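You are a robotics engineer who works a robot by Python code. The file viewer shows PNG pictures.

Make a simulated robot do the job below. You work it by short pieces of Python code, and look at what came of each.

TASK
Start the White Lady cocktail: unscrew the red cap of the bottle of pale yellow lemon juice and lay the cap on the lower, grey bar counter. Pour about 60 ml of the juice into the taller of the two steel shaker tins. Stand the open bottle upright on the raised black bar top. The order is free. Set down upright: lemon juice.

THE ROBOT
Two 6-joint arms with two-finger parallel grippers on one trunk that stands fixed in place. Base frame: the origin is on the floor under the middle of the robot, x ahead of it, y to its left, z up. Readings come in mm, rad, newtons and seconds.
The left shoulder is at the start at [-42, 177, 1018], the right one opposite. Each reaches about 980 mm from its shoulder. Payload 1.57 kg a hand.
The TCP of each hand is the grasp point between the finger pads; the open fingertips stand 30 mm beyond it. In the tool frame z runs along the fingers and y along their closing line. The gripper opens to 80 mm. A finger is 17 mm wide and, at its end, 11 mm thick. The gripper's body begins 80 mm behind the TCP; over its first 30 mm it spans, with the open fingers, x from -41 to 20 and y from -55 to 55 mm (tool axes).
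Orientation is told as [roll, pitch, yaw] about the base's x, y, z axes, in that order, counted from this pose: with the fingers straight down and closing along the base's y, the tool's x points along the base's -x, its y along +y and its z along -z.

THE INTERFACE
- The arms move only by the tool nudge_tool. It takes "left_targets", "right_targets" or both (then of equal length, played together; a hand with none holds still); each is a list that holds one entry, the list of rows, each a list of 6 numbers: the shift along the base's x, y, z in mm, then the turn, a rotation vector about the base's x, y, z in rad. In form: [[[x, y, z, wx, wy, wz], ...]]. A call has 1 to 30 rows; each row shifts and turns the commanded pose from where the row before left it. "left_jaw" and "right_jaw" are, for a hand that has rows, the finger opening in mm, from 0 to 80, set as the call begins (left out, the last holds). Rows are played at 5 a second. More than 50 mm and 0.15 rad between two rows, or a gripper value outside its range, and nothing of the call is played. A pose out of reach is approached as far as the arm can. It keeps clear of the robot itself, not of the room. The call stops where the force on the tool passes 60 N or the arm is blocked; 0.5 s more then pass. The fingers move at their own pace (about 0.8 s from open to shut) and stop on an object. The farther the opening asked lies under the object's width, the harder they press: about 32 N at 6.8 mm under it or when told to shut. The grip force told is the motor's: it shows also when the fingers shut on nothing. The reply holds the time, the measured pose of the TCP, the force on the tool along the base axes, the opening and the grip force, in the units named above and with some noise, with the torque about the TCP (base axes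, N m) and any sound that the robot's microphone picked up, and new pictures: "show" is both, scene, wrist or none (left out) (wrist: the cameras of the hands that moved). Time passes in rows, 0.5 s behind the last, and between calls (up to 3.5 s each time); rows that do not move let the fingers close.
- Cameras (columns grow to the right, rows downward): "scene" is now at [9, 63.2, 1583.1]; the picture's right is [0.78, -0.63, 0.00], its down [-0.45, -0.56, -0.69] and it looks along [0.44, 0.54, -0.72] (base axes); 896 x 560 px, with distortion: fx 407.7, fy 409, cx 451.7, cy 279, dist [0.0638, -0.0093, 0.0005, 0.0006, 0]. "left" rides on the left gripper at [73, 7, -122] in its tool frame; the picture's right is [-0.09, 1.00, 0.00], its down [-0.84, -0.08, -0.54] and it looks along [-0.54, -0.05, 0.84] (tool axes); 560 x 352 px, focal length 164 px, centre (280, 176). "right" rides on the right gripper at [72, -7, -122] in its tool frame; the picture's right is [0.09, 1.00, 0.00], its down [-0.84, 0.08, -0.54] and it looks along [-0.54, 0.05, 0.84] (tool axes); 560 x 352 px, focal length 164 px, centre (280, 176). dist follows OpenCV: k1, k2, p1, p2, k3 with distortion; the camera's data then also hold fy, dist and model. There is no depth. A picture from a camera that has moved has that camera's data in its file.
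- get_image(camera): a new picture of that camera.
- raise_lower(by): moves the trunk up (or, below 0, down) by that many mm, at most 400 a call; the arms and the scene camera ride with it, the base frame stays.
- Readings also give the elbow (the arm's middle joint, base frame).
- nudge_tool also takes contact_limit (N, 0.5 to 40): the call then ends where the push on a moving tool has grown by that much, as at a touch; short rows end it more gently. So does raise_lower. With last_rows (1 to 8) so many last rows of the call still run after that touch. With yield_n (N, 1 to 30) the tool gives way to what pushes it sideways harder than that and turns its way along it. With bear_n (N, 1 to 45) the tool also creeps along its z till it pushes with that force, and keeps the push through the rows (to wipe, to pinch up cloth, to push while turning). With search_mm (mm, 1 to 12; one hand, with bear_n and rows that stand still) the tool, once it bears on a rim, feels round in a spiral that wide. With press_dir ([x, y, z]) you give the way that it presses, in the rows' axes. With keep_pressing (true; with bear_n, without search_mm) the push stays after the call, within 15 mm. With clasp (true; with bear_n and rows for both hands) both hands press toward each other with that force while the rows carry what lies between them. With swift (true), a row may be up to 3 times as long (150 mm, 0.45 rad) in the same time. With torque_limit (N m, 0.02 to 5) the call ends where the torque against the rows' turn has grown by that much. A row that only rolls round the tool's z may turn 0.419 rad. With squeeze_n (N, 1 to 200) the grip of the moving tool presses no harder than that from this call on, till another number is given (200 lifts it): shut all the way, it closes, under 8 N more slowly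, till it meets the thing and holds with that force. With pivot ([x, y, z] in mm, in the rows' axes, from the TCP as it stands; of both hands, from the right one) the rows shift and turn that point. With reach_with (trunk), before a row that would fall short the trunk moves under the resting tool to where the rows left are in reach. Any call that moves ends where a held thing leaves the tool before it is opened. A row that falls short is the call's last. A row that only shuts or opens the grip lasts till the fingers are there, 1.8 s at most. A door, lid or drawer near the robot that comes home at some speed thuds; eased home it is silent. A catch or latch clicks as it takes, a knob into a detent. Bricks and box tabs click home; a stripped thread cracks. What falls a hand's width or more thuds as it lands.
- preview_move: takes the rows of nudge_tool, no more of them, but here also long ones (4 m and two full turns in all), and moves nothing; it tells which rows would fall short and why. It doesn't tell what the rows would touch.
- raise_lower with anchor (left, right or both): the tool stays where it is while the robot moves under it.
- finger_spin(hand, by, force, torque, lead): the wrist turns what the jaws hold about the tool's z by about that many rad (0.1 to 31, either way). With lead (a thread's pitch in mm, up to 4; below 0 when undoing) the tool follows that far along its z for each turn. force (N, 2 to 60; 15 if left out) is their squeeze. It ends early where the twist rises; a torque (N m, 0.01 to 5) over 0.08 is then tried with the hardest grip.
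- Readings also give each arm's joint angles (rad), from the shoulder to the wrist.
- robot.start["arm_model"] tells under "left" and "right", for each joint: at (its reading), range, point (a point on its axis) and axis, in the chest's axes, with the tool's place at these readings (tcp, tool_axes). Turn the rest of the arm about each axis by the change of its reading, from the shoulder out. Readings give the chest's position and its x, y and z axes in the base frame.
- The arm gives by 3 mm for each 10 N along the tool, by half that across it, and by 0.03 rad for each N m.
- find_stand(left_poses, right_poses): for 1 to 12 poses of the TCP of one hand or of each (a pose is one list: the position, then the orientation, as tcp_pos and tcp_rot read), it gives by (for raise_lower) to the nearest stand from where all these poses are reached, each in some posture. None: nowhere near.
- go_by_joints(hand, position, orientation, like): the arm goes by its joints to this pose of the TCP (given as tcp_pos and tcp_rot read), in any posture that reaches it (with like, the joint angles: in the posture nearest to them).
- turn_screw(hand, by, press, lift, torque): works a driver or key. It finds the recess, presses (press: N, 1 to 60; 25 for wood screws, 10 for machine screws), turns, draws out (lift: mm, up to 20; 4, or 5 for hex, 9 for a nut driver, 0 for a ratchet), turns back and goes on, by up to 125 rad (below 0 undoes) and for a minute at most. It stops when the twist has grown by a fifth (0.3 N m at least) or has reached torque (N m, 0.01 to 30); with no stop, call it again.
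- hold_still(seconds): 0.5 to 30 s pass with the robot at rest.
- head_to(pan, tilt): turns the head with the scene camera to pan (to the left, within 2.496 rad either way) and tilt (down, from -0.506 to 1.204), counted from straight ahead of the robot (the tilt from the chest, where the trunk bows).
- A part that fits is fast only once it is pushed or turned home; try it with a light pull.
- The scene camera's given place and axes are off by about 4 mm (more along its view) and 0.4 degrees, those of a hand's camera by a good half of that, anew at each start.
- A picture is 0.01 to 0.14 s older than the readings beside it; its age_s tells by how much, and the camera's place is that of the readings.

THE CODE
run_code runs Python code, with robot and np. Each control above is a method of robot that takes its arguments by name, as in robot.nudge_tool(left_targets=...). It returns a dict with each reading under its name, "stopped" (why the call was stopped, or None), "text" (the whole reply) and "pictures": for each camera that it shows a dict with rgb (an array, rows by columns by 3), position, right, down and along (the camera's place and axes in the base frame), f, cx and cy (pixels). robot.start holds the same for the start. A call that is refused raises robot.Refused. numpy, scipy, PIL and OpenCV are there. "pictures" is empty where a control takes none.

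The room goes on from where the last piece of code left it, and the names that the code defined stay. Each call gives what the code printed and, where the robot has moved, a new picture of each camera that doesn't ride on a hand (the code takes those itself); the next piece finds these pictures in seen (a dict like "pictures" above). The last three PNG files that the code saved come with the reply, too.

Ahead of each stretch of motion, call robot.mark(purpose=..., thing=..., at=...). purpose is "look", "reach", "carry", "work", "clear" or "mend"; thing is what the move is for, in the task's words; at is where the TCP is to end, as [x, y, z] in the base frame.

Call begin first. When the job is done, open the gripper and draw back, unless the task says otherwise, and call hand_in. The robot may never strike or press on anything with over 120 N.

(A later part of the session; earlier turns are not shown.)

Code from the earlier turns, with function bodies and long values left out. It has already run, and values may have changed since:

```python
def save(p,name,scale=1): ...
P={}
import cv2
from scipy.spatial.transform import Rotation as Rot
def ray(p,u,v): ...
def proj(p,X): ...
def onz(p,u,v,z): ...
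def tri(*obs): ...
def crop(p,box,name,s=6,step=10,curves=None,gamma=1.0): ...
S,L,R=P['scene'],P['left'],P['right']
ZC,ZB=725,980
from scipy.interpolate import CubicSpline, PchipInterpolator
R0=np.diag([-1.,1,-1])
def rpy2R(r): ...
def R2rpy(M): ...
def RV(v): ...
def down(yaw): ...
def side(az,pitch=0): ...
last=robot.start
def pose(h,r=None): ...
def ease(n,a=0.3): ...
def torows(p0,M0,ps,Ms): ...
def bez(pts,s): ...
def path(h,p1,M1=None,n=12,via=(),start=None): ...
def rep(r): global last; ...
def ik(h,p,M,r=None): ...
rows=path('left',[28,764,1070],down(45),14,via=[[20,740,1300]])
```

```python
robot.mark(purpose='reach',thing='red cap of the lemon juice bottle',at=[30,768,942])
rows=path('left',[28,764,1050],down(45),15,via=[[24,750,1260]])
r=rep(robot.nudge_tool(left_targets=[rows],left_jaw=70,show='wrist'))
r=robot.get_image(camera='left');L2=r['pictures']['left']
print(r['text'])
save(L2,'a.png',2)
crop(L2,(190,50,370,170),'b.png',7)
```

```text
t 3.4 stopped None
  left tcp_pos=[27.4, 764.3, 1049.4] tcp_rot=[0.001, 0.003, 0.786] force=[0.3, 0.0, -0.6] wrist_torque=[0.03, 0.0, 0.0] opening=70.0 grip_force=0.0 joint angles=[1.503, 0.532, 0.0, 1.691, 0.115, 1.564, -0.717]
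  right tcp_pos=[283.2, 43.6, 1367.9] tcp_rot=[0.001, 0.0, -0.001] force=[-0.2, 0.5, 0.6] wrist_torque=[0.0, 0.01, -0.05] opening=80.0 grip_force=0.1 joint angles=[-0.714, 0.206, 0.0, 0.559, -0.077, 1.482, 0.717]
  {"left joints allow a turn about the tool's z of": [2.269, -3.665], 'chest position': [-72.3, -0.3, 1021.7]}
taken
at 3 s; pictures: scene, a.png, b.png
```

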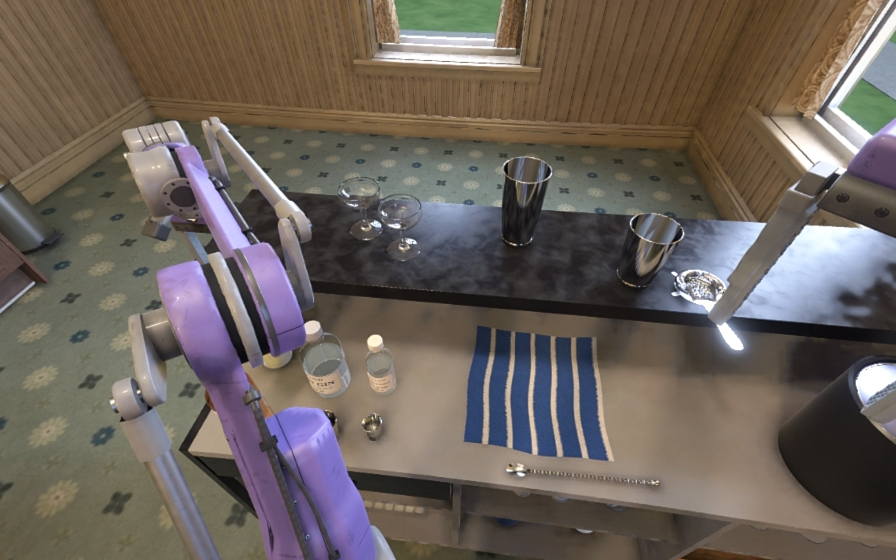

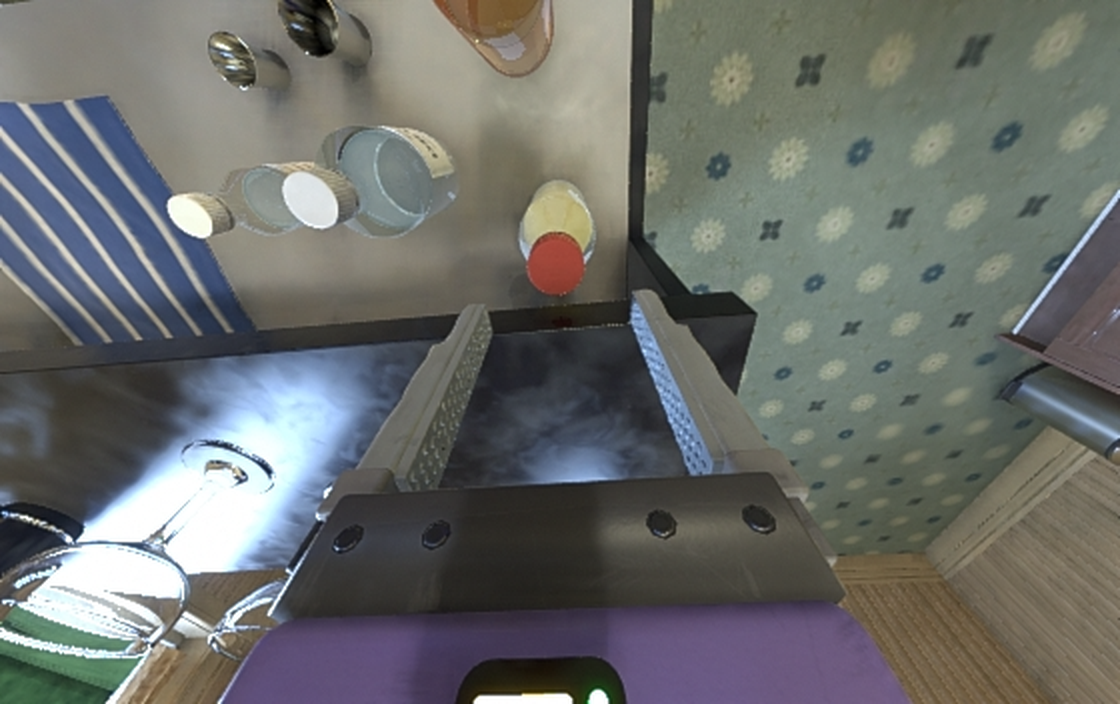

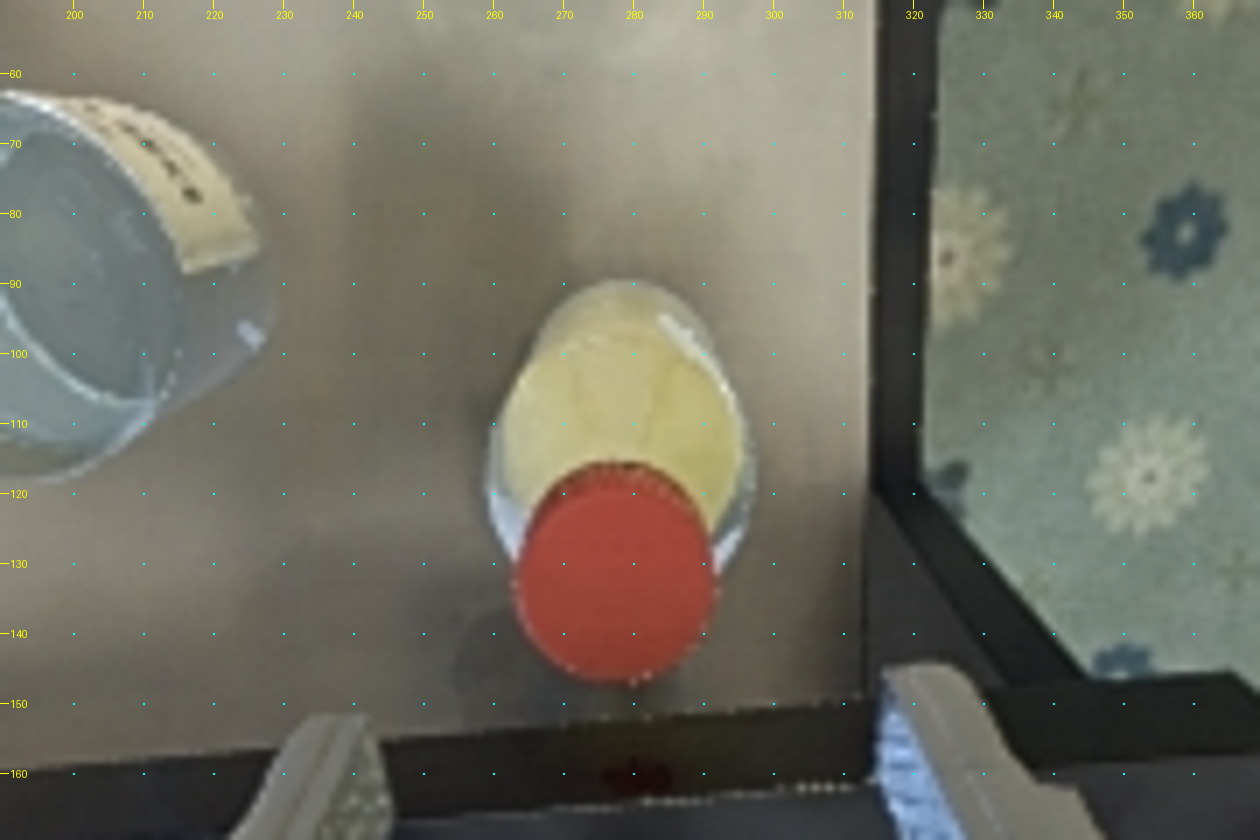

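```python
print(tri((L,353.6,113.3),(L2,277.5,133.2)))
print('gin',tri((L,306,137.5),(R,498,46),(L2,154.7,99.5),(seen['scene'],312,326)))
print('small',tri((S,375,341),(L,284.3,158),(R,438.7,80.3),(L2,95,108)))
print('barcnr',tri((L,403,87),(L2,377.5,157.5)))
print('cloth',tri((S,464.5,441),(L,243,157),(R,347,91),(L2,53.5,48)))
for z in(915,925,935,945):
    c=onz(L2,277.5,133.2,z); print(z,c,'dia',np.linalg.norm(onz(L2,263,133.2,z)-onz(L2,292,133.2,z)))
for z in(815,825,835):
    print('liq',z,onz(L2,278.3,113,z),np.linalg.norm(onz(L2,261.2,112,z)-onz(L2,295.5,112,z)))
print(tri((L,343,107),(R,523.7,26.7),(L2,278.3,113)))
print('edge',onz(L2,280,164,980),onz(L2,280,164,980)[:2].sum()/2**.5)
def circ(c,r,M=np.eye(3),n=48):
    t=np.linspace(0,2*np.pi,n+1); return np.array(c)+r*(np.outer(np.cos(t),M[:,0])+np.outer(np.sin(t),M[:,1]))
def fing(h,r=None,op=None):
    r=r or last; p,M=pose(h,r); op=op or r[h+'_opening']; out=[]
    for s in(1,-1):
        out.append(np.array([p+M@[x,s*op/2,z] for x,z in[(8.5,-30),(8.5,30),(-8.5,30),(-8.5,-30)]]))
    return out
cs=[circ([30,768,932],22),circ([30,768,914],22),circ([30,768,824],33),circ([30,768,725],34)]
crop(L2,(190,70,370,220),'a.png',6,curves=cs+fing('left'))
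crop(R,(440,0,560,80),'b.png',9,curves=cs)
```

```text
(array([ 24.735, 757.574, 962.051]), [0.7, 0.7])
gin (array([100.873, 613.442, 937.701]), [4.0, 2.3, 2.4, 5.2])
small (array([188.974, 531.223, 903.938]), [2.1, 2.9, 1.5, 1.5])
barcnr (array([-37.212, 879.458, 972.652]), [0.2, 0.2])
cloth (array([250.895, 319.203, 729.874]), [0.6, 3.3, 4.9, 1.9])
915 [ 37.806 766.843 915.   ] dia 46.06653019525824
925 [ 35.184 764.89  925.   ] dia 44.26141537569479
935 [ 32.562 762.936 935.   ] dia 42.45630055613135
945 [ 29.941 760.983 945.   ] dia 40.651185736567996
liq 815 [ 30.022 760.696 815.   ] 70.78169643101205
liq 825 [ 28.358 759.466 825.   ] 68.78896849094974
liq 835 [ 26.693 758.236 835.   ] 66.79624055088742
(array([ 29.503, 763.128, 830.011]), [4.8, 1.8, 4.6])
edge [ 50.698 782.903 980.   ] 589.4446033417478
at 3 s; pictures: a.png, b.png
```

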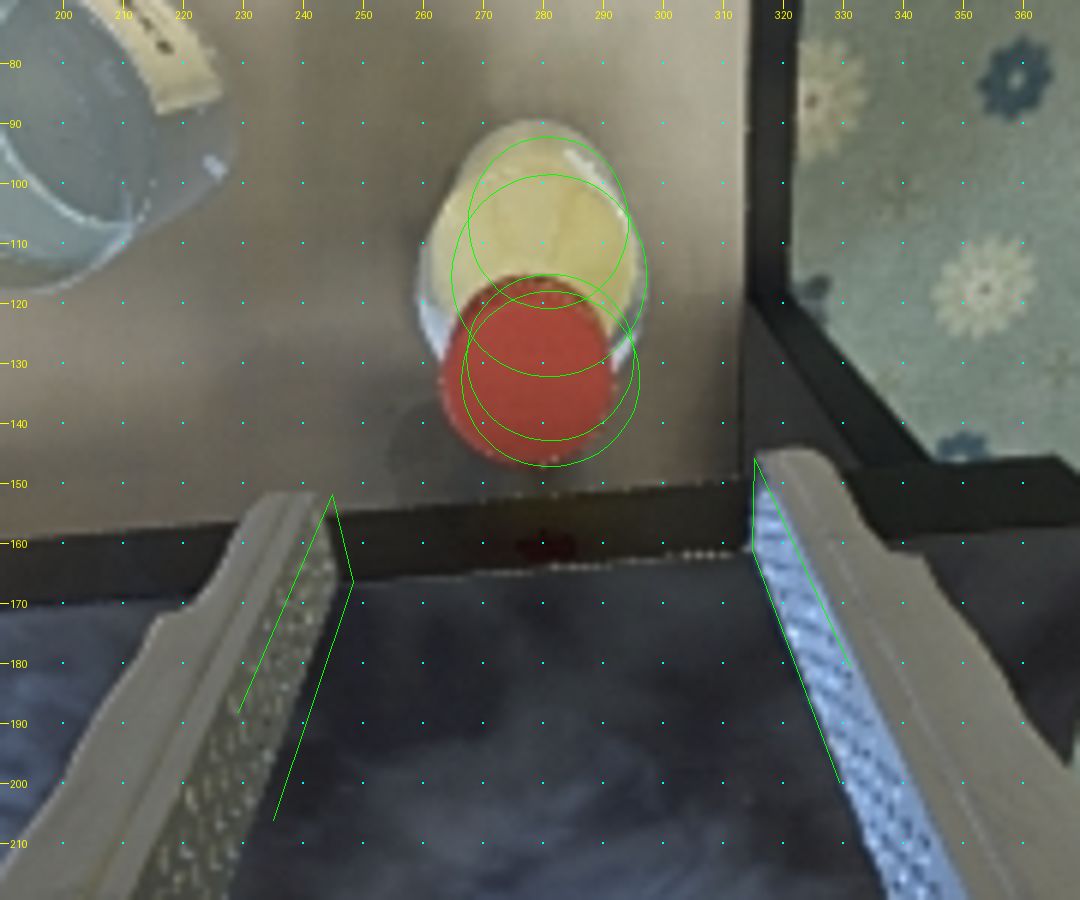

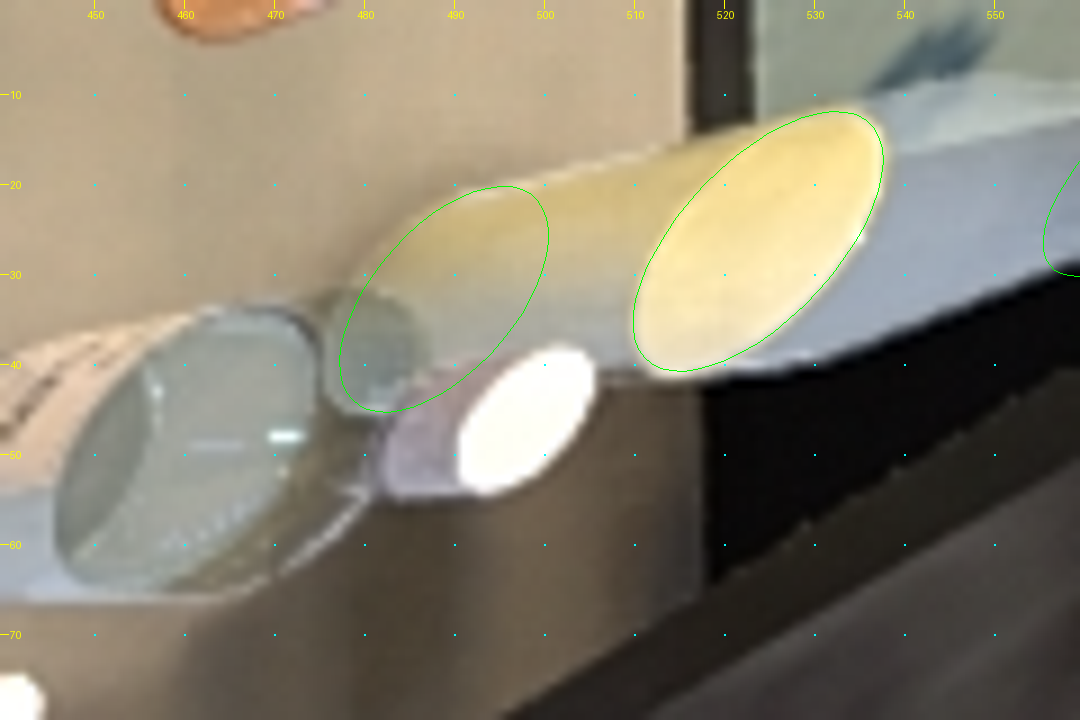

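```python
robot.mark(purpose='reach',thing='red cap of the lemon juice bottle',at=[26,758,972])
rows=path('left',[26.5,758,1003],down(45),5)
r=rep(robot.nudge_tool(left_targets=[rows],left_jaw=58))
def shot(c,n=4):
    ps=[robot.get_image(camera=c)['pictures'][c] for i in range(n)]
    p=dict(ps[0]); p['rgb']=np.mean([q['rgb'] for q in ps],0).round().astype(np.uint8)
    for k in('position','right','down','along'): p[k]=np.mean([q[k] for q in ps],0)
    return p
L3=shot('left')
crop(L3,(210,80,350,190),'a.png',8,curves=fing('left'))
def redc(p,box):
    x0,y0,x1,y1=box; a=p['rgb'][y0:y1,x0:x1].astype(np.float32); a=cv2.resize(a,None,fx=8,fy=8,interpolation=cv2.INTER_CUBIC)
    q=a[...,0]-a[...,1]; m=(q>0.5*np.percentile(q[q>40],60)).astype(np.uint8)
    c=max(cv2.findContours(m,cv2.RETR_EXTERNAL,cv2.CHAIN_APPROX_NONE)[0],key=len)[:,0,:]
    return (c+.5)/8-.5+[x0,y0]
for p,b in((L,(335,95,375,130)),(L2,(250,100,305,155)),(L3,(240,100,320,190))):
    c=redc(p,b);print(c.min(0),c.max(0))
```

```text
t 4.8 stopped None
  left tcp_pos=[27.8, 759.4, 1002.5] tcp_rot=[0.001, 0.003, 0.786] force=[-1.1, 0.1, 0.1] wrist_torque=[-0.01, 0.01, 0.02] opening=58.2 grip_force=0.1 joint angles=[1.494, 0.546, 0.0, 1.833, 0.115, 1.564, -0.709]
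  right tcp_pos=[283.2, 43.6, 1367.9] tcp_rot=[0.001, 0.0, -0.001] force=[-0.1, 0.8, 0.4] wrist_torque=[0.01, -0.07, 0.0] opening=80.0 grip_force=0.0 joint angles=[-0.714, 0.206, 0.0, 0.559, -0.077, 1.482, 0.717]
  {"left joints allow a turn about the tool's z of": [2.269, -3.665], 'chest position': [-72.3, -0.3, 1021.7]}
[346.062 106.312] [360.312 119.938]
[263.188 116.062] [291.688 146.688]
[263.188 127.812] [297.562 164.812]
at 5 s; pictures: scene, a.png
```

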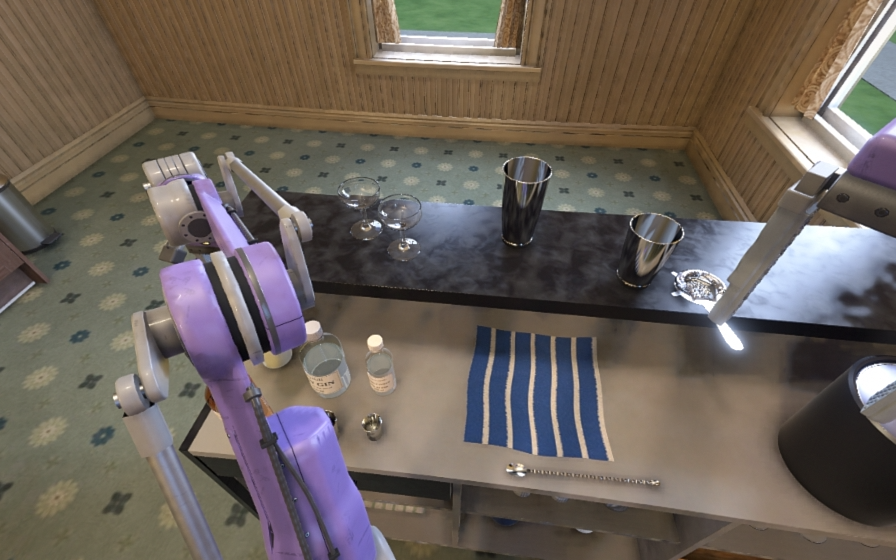

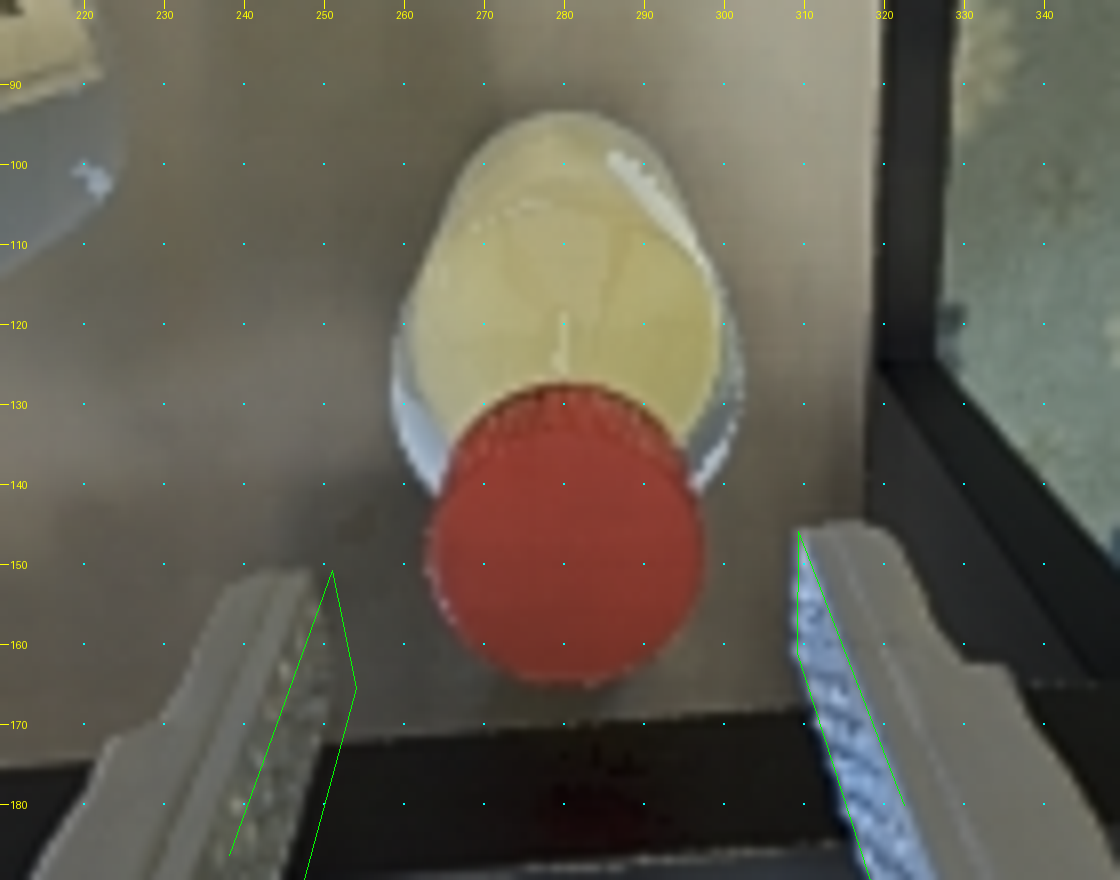

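```python
from scipy.optimize import least_squares
obs=[(p,redc(p,b)[::8]) for p,b in((L,(335,95,375,130)),(L2,(250,100,305,155)),(L3,(240,100,320,190)))]
def sil(p,c,r,h,pts,M=np.eye(3)):
    uv=proj(p,np.vstack([circ(c,r,M,90),circ(np.array(c)-h*M[:,2],r,M,90)])).astype(np.float32)
    H=cv2.convexHull(uv); return np.array([cv2.pointPolygonTest(H,(float(u),float(v)),True) for u,v in pts])
for off in(0,0.5):
  for oo in(obs,obs[1:]):
    f=lambda x:np.concatenate([sil(p,x[:3],x[3],x[4],c+off) for p,c in oo])
    s=least_squares(f,[26,758,958,19,16],diff_step=1e-3,loss='soft_l1',f_scale=.3);print(off,s.x,np.std(s.fun))
print(tri((L,353.6,113.3),(L2,277.5,133.2),(L3,280.2,149.2)),tri((L2,277.5,133.2),(L3,280.2,149.2)))
crop(L3,(330,150,420,210),'a.png',8)
```

```text
0 [ 26.345 758.094 960.964  18.309  17.383] 0.2694953992304852
0 [ 27.103 758.665 958.641  18.525  17.94 ] 0.1945620912867563
0.5 [ 26.82  759.243 959.86   18.462  17.453] 0.32486944603056656
0.5 [ 27.49  759.769 957.773  18.641  18.169] 0.20984649067094807
(array([ 24.435, 756.745, 964.206]), [0.9, 0.6, 0.6]) (array([ 26.711, 758.229, 958.179]), [0.3, 0.3])
at 5 s; pictures: a.png
```

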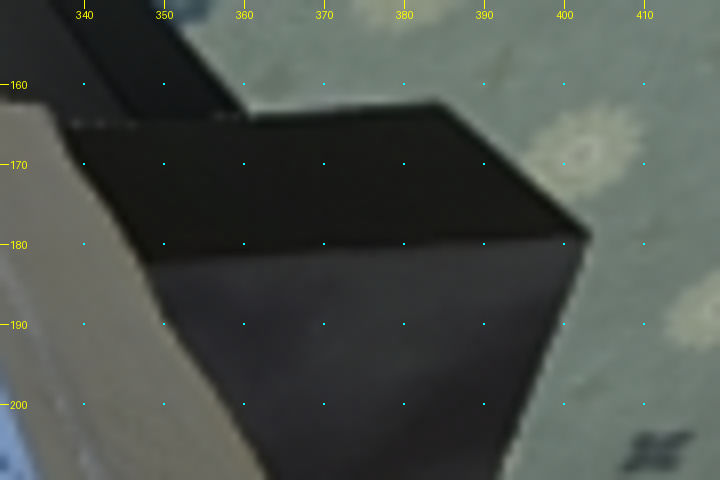

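```python
print('barcnr',tri((L,403,87),(L2,377.5,157.5),(L3,403.5,179)),tri((L2,377.5,157.5),(L3,403.5,179)))
Z6=[0.]*6
robot.mark(purpose='reach',thing='red cap of the lemon juice bottle',at=[26,760,974])
rows=path('left',[26,759.6,974],down(45),4)
r=rep(robot.nudge_tool(left_targets=[rows]))
r=rep(robot.nudge_tool(left_targets=[[Z6]],left_jaw=0,squeeze_n=28))
L4=shot('left')
crop(L4,(210,80,350,210),'a.png',8,curves=fing('left'))
R4=shot('right');crop(R4,(440,0,560,80),'b.png',9,curves=cs)
```

```text
barcnr (array([-37.684, 875.508, 978.355]), [0.4, 0.9, 0.5]) (array([-37.287, 870.191, 983.661]), [0.4, 0.4])
t 5.8 stopped None
  left tcp_pos=[25.7, 758.1, 975.5] tcp_rot=[0.002, -0.008, 0.785] force=[0.3, 0.4, -0.3] wrist_torque=[0.02, 0.01, 0.01] opening=58.2 grip_force=0.1 joint angles=[1.492, 0.565, 0.0, 1.915, 0.12, 1.557, -0.709]
  right tcp_pos=[283.2, 43.6, 1367.9] tcp_rot=[0.001, 0.0, -0.001] force=[-0.4, -0.2, -0.3] wrist_torque=[0.03, -0.02, -0.01] opening=80.0 grip_force=0.1 joint angles=[-0.714, 0.206, 0.0, 0.559, -0.077, 1.482, 0.717]
  {"left joints allow a turn about the tool's z of": [2.269, -3.665], 'chest position': [-72.3, -0.3, 1021.7]}
t 7.0 stopped None
  left tcp_pos=[25.8, 758.0, 975.6] tcp_rot=[0.002, -0.008, 0.785] force=[-0.4, -0.1, -0.1] wrist_torque=[0.02, 0.01, 0.0] opening=37.5 grip_force=25.4 joint angles=[1.492, 0.565, 0.0, 1.915, 0.12, 1.557, -0.709]
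  right tcp_pos=[283.2, 43.5, 1367.9] tcp_rot=[0.001, 0.0, -0.001] force=[1.0, 0.2, 0.2] wrist_torque=[0.01, 0.02, 0.02] opening=80.0 grip_force=0.1 joint angles=[-0.714, 0.206, 0.0, 0.559, -0.077, 1.482, 0.717]
  {"left joints allow a turn about the tool's z of": [2.269, -3.665], 'chest position': [-72.2, -0.4, 1021.7]}
at 7 s; pictures: scene, a.png, b.png
```

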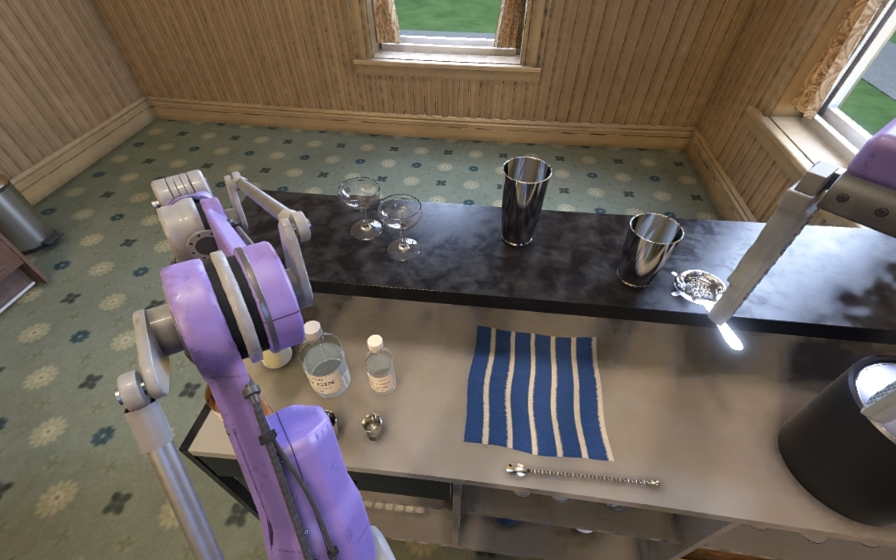

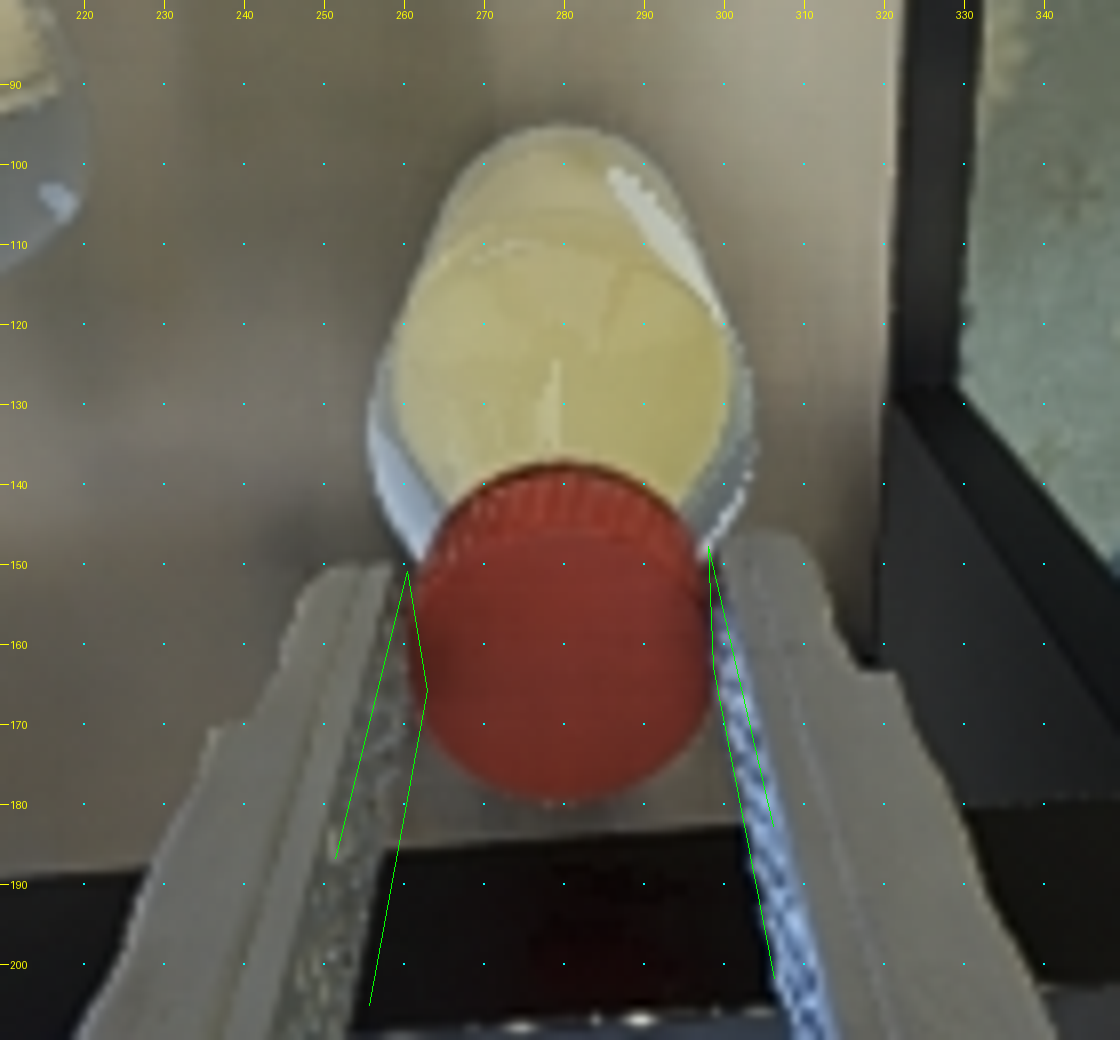

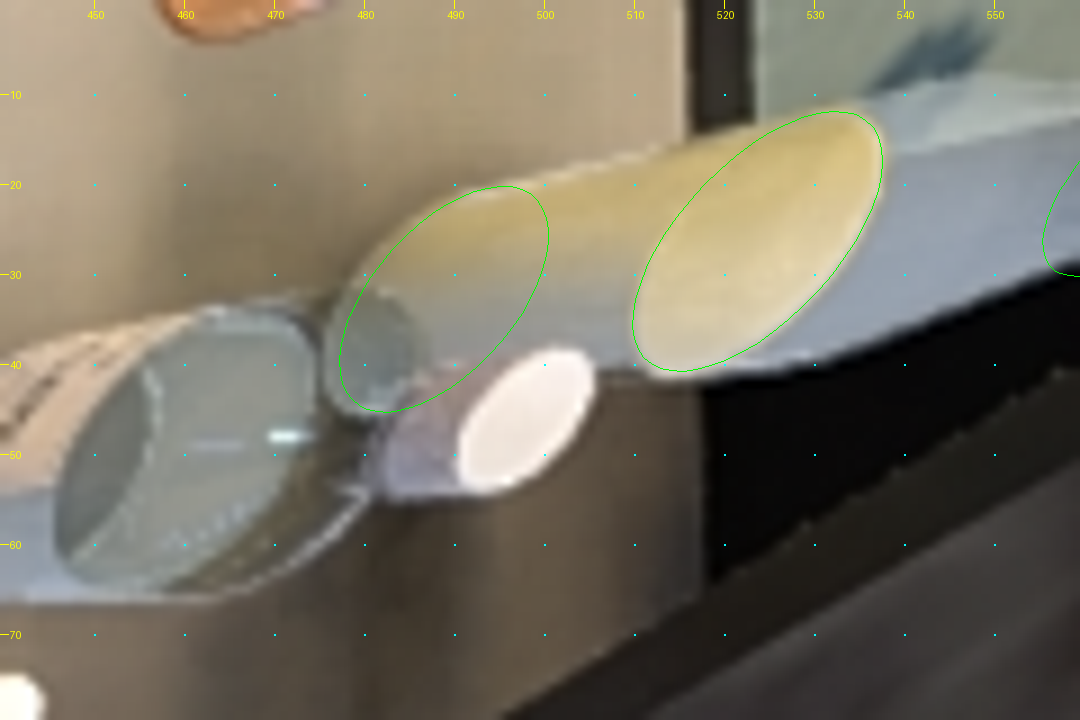

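```python
robot.mark(purpose='carry',thing='bottle of lemon juice',at=[330,300,1260])
p,M=pose('left')
rows=path('left',p+[-17,-17,45],M,6,via=[p+[0,0,22]])
r=rep(robot.nudge_tool(left_targets=[rows]))
L5=shot('left');save(L5,'a.png',2)
R5=shot('right');crop(R5,(400,0,560,100),'b.png',7)
def spl(pts,s):
    pts=np.array(pts,float); l=np.r_[0,np.cumsum(np.linalg.norm(np.diff(pts,axis=0),axis=1))]
    c=PchipInterpolator(l,pts)(np.linspace(0,l[-1],600)); l=np.r_[0,np.cumsum(np.linalg.norm(np.diff(c,axis=0),axis=1))]
    return np.stack([np.interp(s*l[-1],l,c[:,i]) for i in range(3)],1)
n=28;s=ease(n,.22)
p,M=pose('left')
ps=spl([p,[8,738,1160],[18,720,1225],[60,660,1262],[180,500,1268],[330,300,1260]],s)
w=Rot.from_matrix(down(45)@M.T).as_rotvec()
rowsL=torows(p,M,ps,[RV(w*k)@M for k in s])
rowsR=path('right',[330,150,1125],side(90),n,via=[[320,60,1230]])
print(robot.preview_move(left_targets=[rowsL],right_targets=[rowsR])['text'])
pp,MM=pose('right')
for i,x in enumerate(rowsR):
    pp=pp+x[:3];MM=RV(x[3:])@MM
    if i%3==0: print(pp,ik('right',pp,MM),'|',ps[i],ik('left',ps[i],down(45)))
```

```text
t 8.6 stopped None
  left tcp_pos=[7.4, 740.9, 1019.2] tcp_rot=[0.002, -0.008, 0.785] force=[0.3, 0.0, -3.3] wrist_torque=[0.0, 0.0, 0.02] opening=37.5 grip_force=24.8 joint angles=[1.531, 0.475, 0.0, 1.824, 0.12, 1.56, -0.745]
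  right tcp_pos=[283.2, 43.9, 1367.9] tcp_rot=[0.001, 0.0, -0.001] force=[0.9, -0.6, 0.3] wrist_torque=[-0.02, 0.05, 0.04] opening=80.0 grip_force=0.0 joint angles=[-0.714, 0.206, 0.0, 0.559, -0.077, 1.482, 0.717]
  {"left joints allow a turn about the tool's z of": [2.269, -3.665], 'chest position': [-72.2, -0.1, 1021.7]}
every row is in reach
[ 283.498   44.032 1366.782] [-0.703  0.198  0.572 -0.068  1.481  0.712] | [   7.4    740.898 1023.211] [ 1.53   0.475  1.811  0.117  1.566 -0.745]
[ 287.695   46.201 1350.794] [-0.631  0.147  0.669  0.043  1.489  0.704] | [   7.491  740.423 1078.32 ] [ 1.541  0.447  1.65   0.117  1.567 -0.756]
[ 295.281   51.818 1320.551] [-0.507  0.075  0.844  0.249  1.523  0.708] | [   8.348  737.167 1169.723] [ 1.558  0.455  1.358  0.117  1.569 -0.773]
[ 303.482   61.04  1285.379] [-0.387  0.016  1.051  0.484  1.579  0.756] | [  33.469  697.014 1247.155] [ 1.527  0.41   1.112  0.117  1.565 -0.742]
[ 310.839   73.247 1250.722] [-0.297 -0.023  1.267  0.716  1.625  0.855] | [  87.532  622.435 1264.664] [ 1.405  0.202  1.104  0.115  1.551 -0.621]
[ 317.22    88.41  1217.054] [-0.24  -0.042  1.491  0.946  1.635  0.996] | [ 144.673  546.737 1267.547] [ 1.231  0.032  1.095  0.11   1.532 -0.447]
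[ 322.563  106.45  1184.647] [-0.217 -0.04   1.726  1.169  1.587  1.161] | [ 201.781  470.959 1267.842] [ 1.003 -0.083  1.066  0.099  1.508 -0.221]
[ 326.738  126.616 1154.539] [-0.232 -0.009  1.965  1.374  1.473  1.318] | [ 258.701  395.065 1265.878] [ 0.729 -0.134  1.043  0.078  1.483  0.053]
[ 329.223  143.435 1132.822] [-0.269  0.039  2.154  1.519  1.34   1.421] | [ 309.303  327.596 1262.118] [ 0.473 -0.12   1.037  0.053  1.467  0.31 ]
[ 330.  150. 1125.] [-0.29   0.063  2.225  1.571  1.281  1.454] | [ 330.  300. 1260.] [ 0.372 -0.099  1.039  0.042  1.462  0.411]
at 9 s; pictures: scene, a.png, b.png
```

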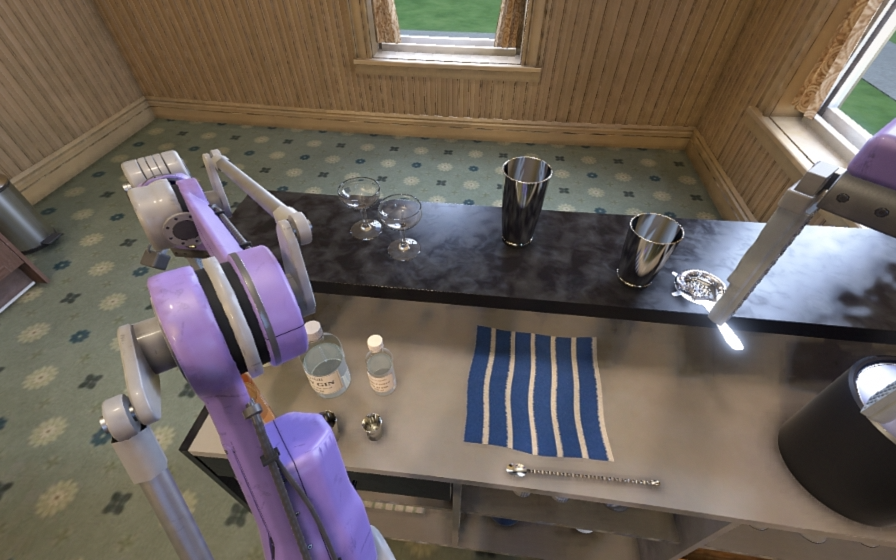

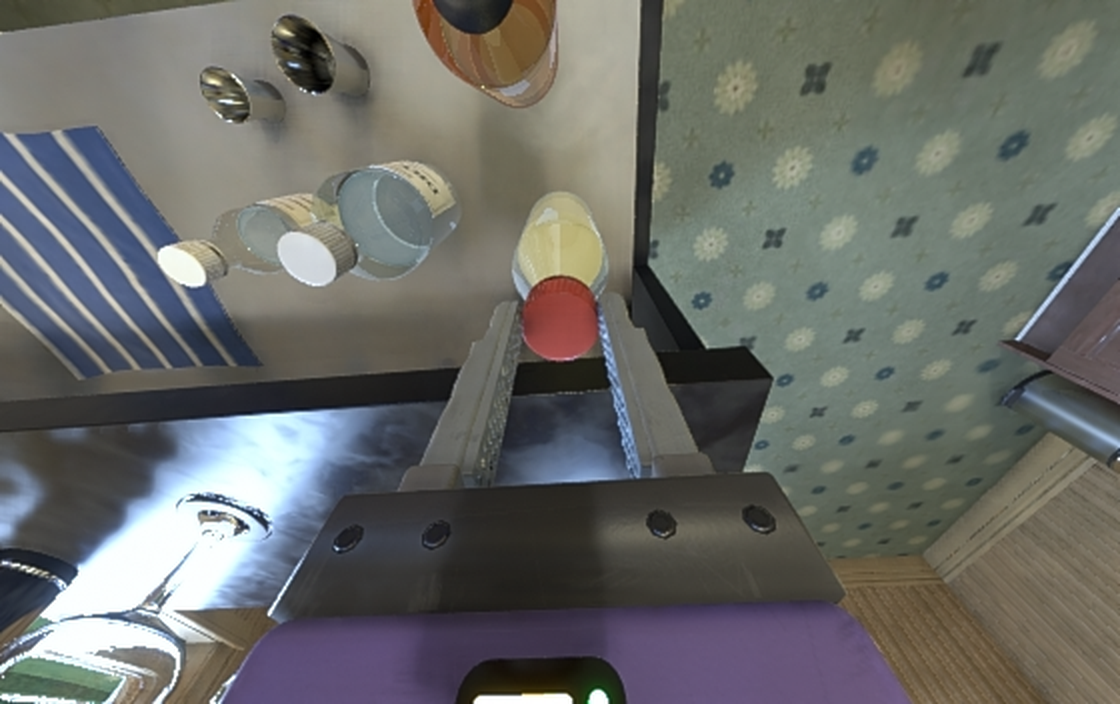

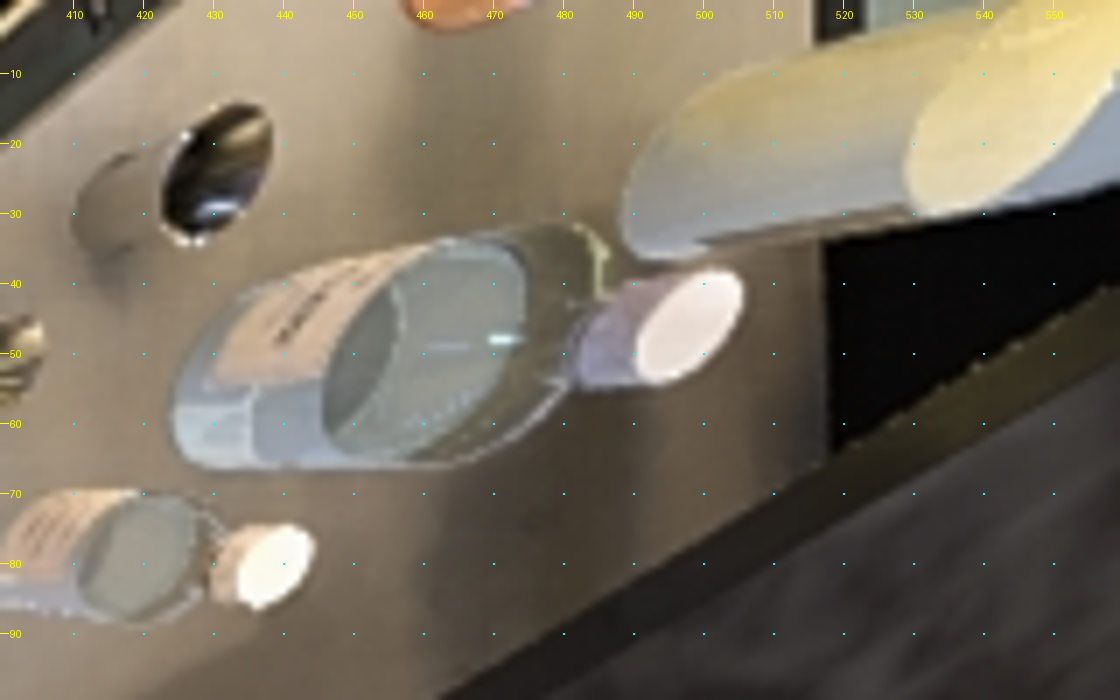

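```python
robot.mark(purpose='carry',thing='bottle of lemon juice',at=[330,300,1260])
r=rep(robot.nudge_tool(left_targets=[rowsL],right_targets=[rowsR],right_jaw=80))
S6=shot('scene');R6=shot('right');L6=shot('left')
save(R6,'a.png',2);save(L6,'b.png',2)
print(proj(S6,[[330,300,1260],[330,300,1010]]))
crop(S6,(460,250,640,450),'c.png',5)
```

```text
t 14.7 stopped None
  left tcp_pos=[330.2, 299.8, 1261.4] tcp_rot=[-0.007, 0.003, 0.785] force=[0.2, 0.7, -4.6] wrist_torque=[-0.02, 0.02, 0.03] opening=37.5 grip_force=25.3 joint angles=[0.375, -0.099, 0.0, 1.037, 0.049, 1.461, 0.407]
  right tcp_pos=[329.4, 149.9, 1125.6] tcp_rot=[-0.547, 1.566, -2.115] force=[-0.1, 0.0, -0.4] wrist_torque=[0.0, 0.0, 0.0] opening=80.0 grip_force=0.0 joint angles=[-0.291, 0.059, 0.0, 2.22, 1.567, 1.281, 1.456]
  {"left joints allow a turn about the tool's z of": [3.316, -2.443], "right joints allow a turn about the tool's z of": [1.396, -4.363], 'chest position': [-72.3, -0.3, 1021.7]}
[[534.039 234.033]
 [512.216 350.294]]
at 15 s; pictures: scene, a.png, b.png, c.png
```

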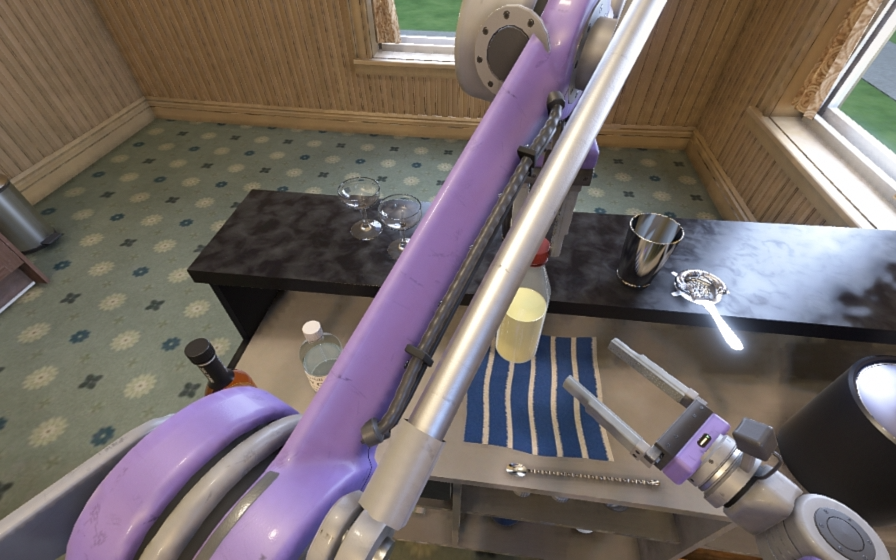

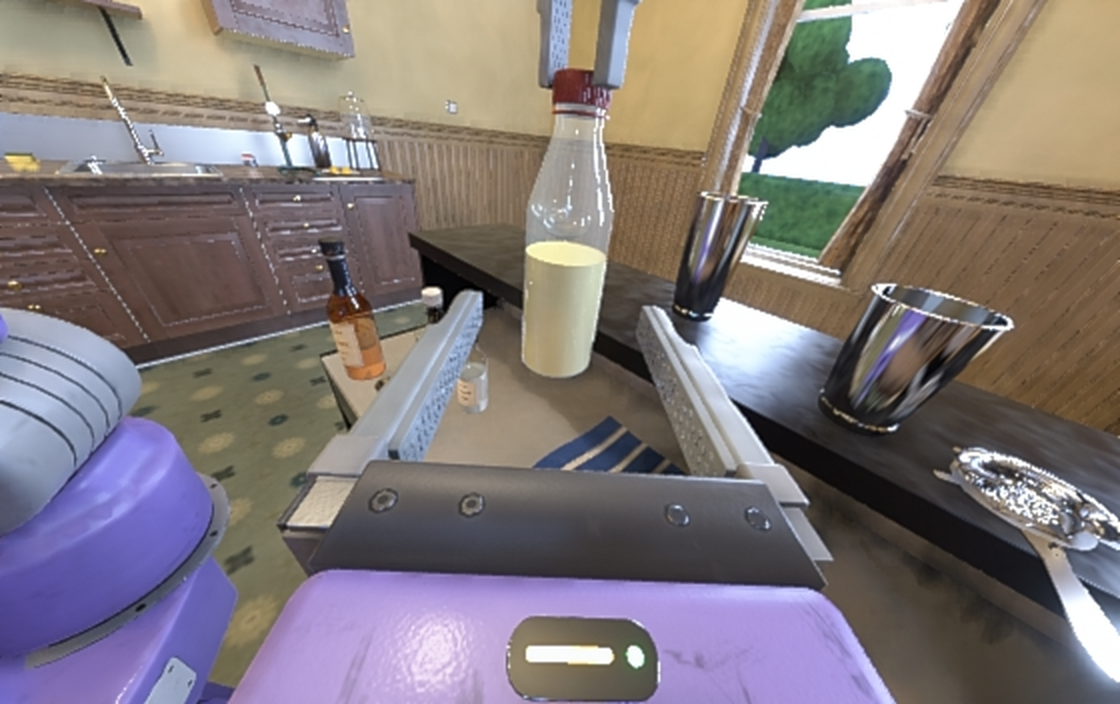

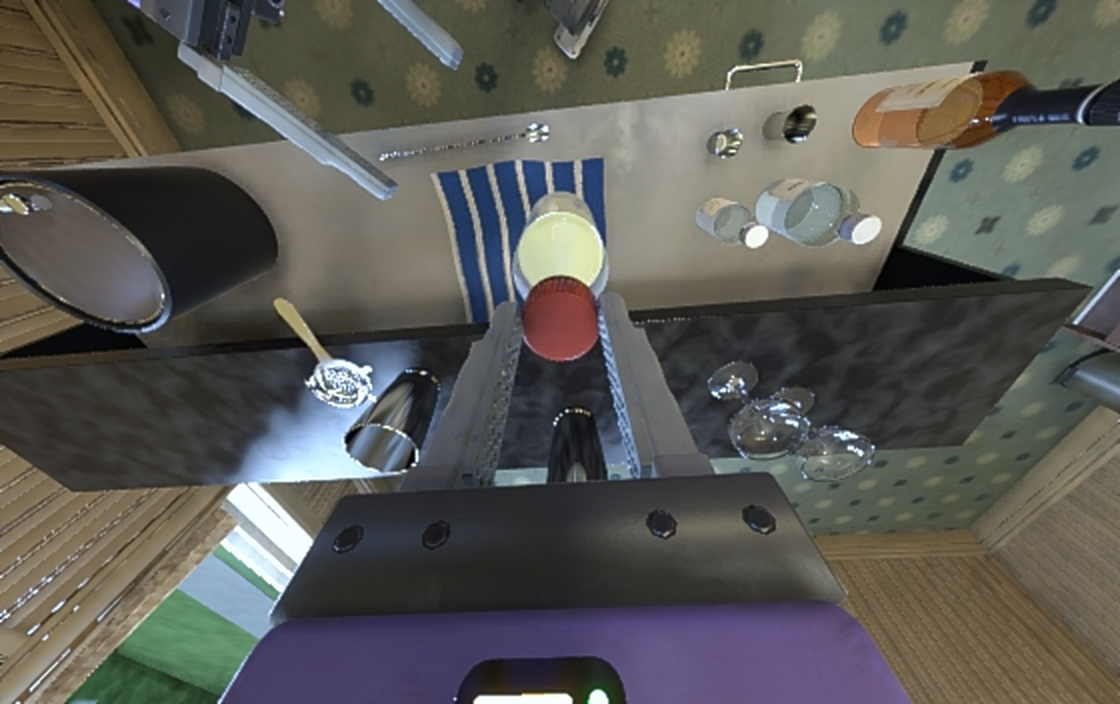

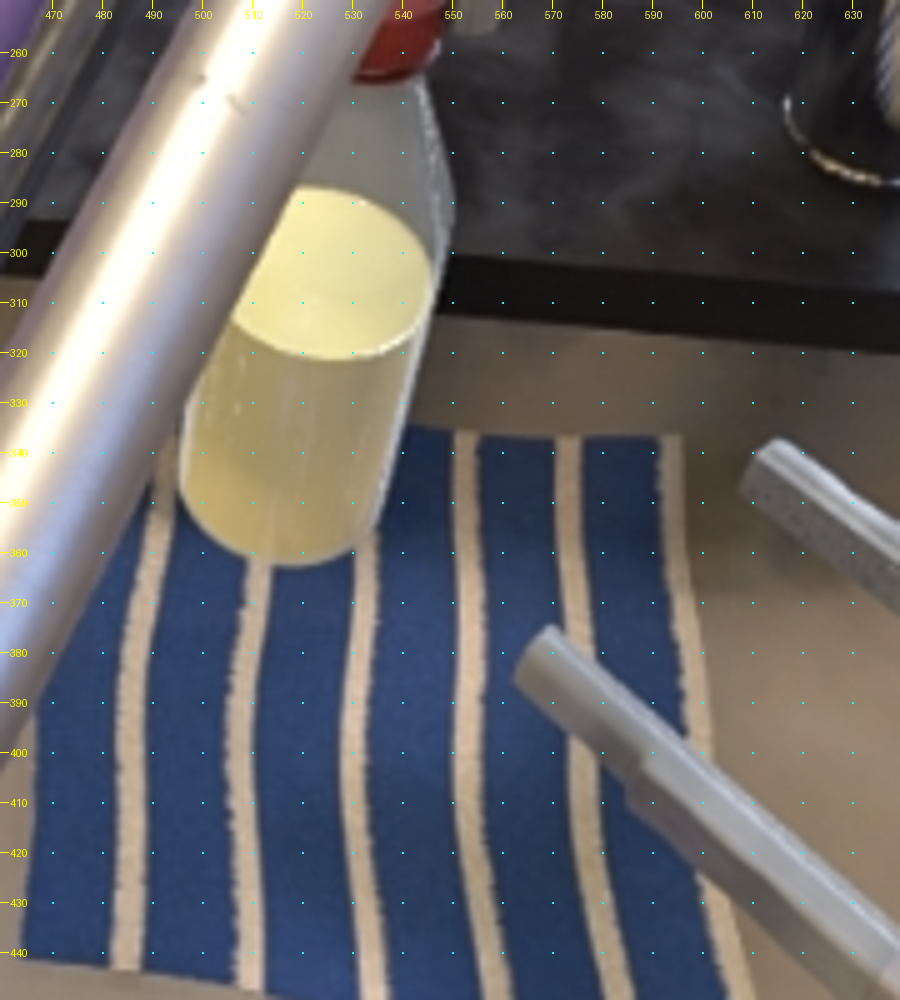

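```python
crop(R6,(245,20,330,110),'a.png',11)
crop(R6,(245,105,330,195),'b.png',11)
pl,Ml=pose('left')
cs=[circ([330.2,300,z],rr) for z,rr in[(1246,18.7),(1228,18.7),(1150,35),(1116,34),(1012,35)]]
crop(R6,(200,10,360,240),'c.png',5,curves=cs+fing('left')+fing('right'))
```

```text
at 15 s; pictures: a.png, b.png, c.png
```

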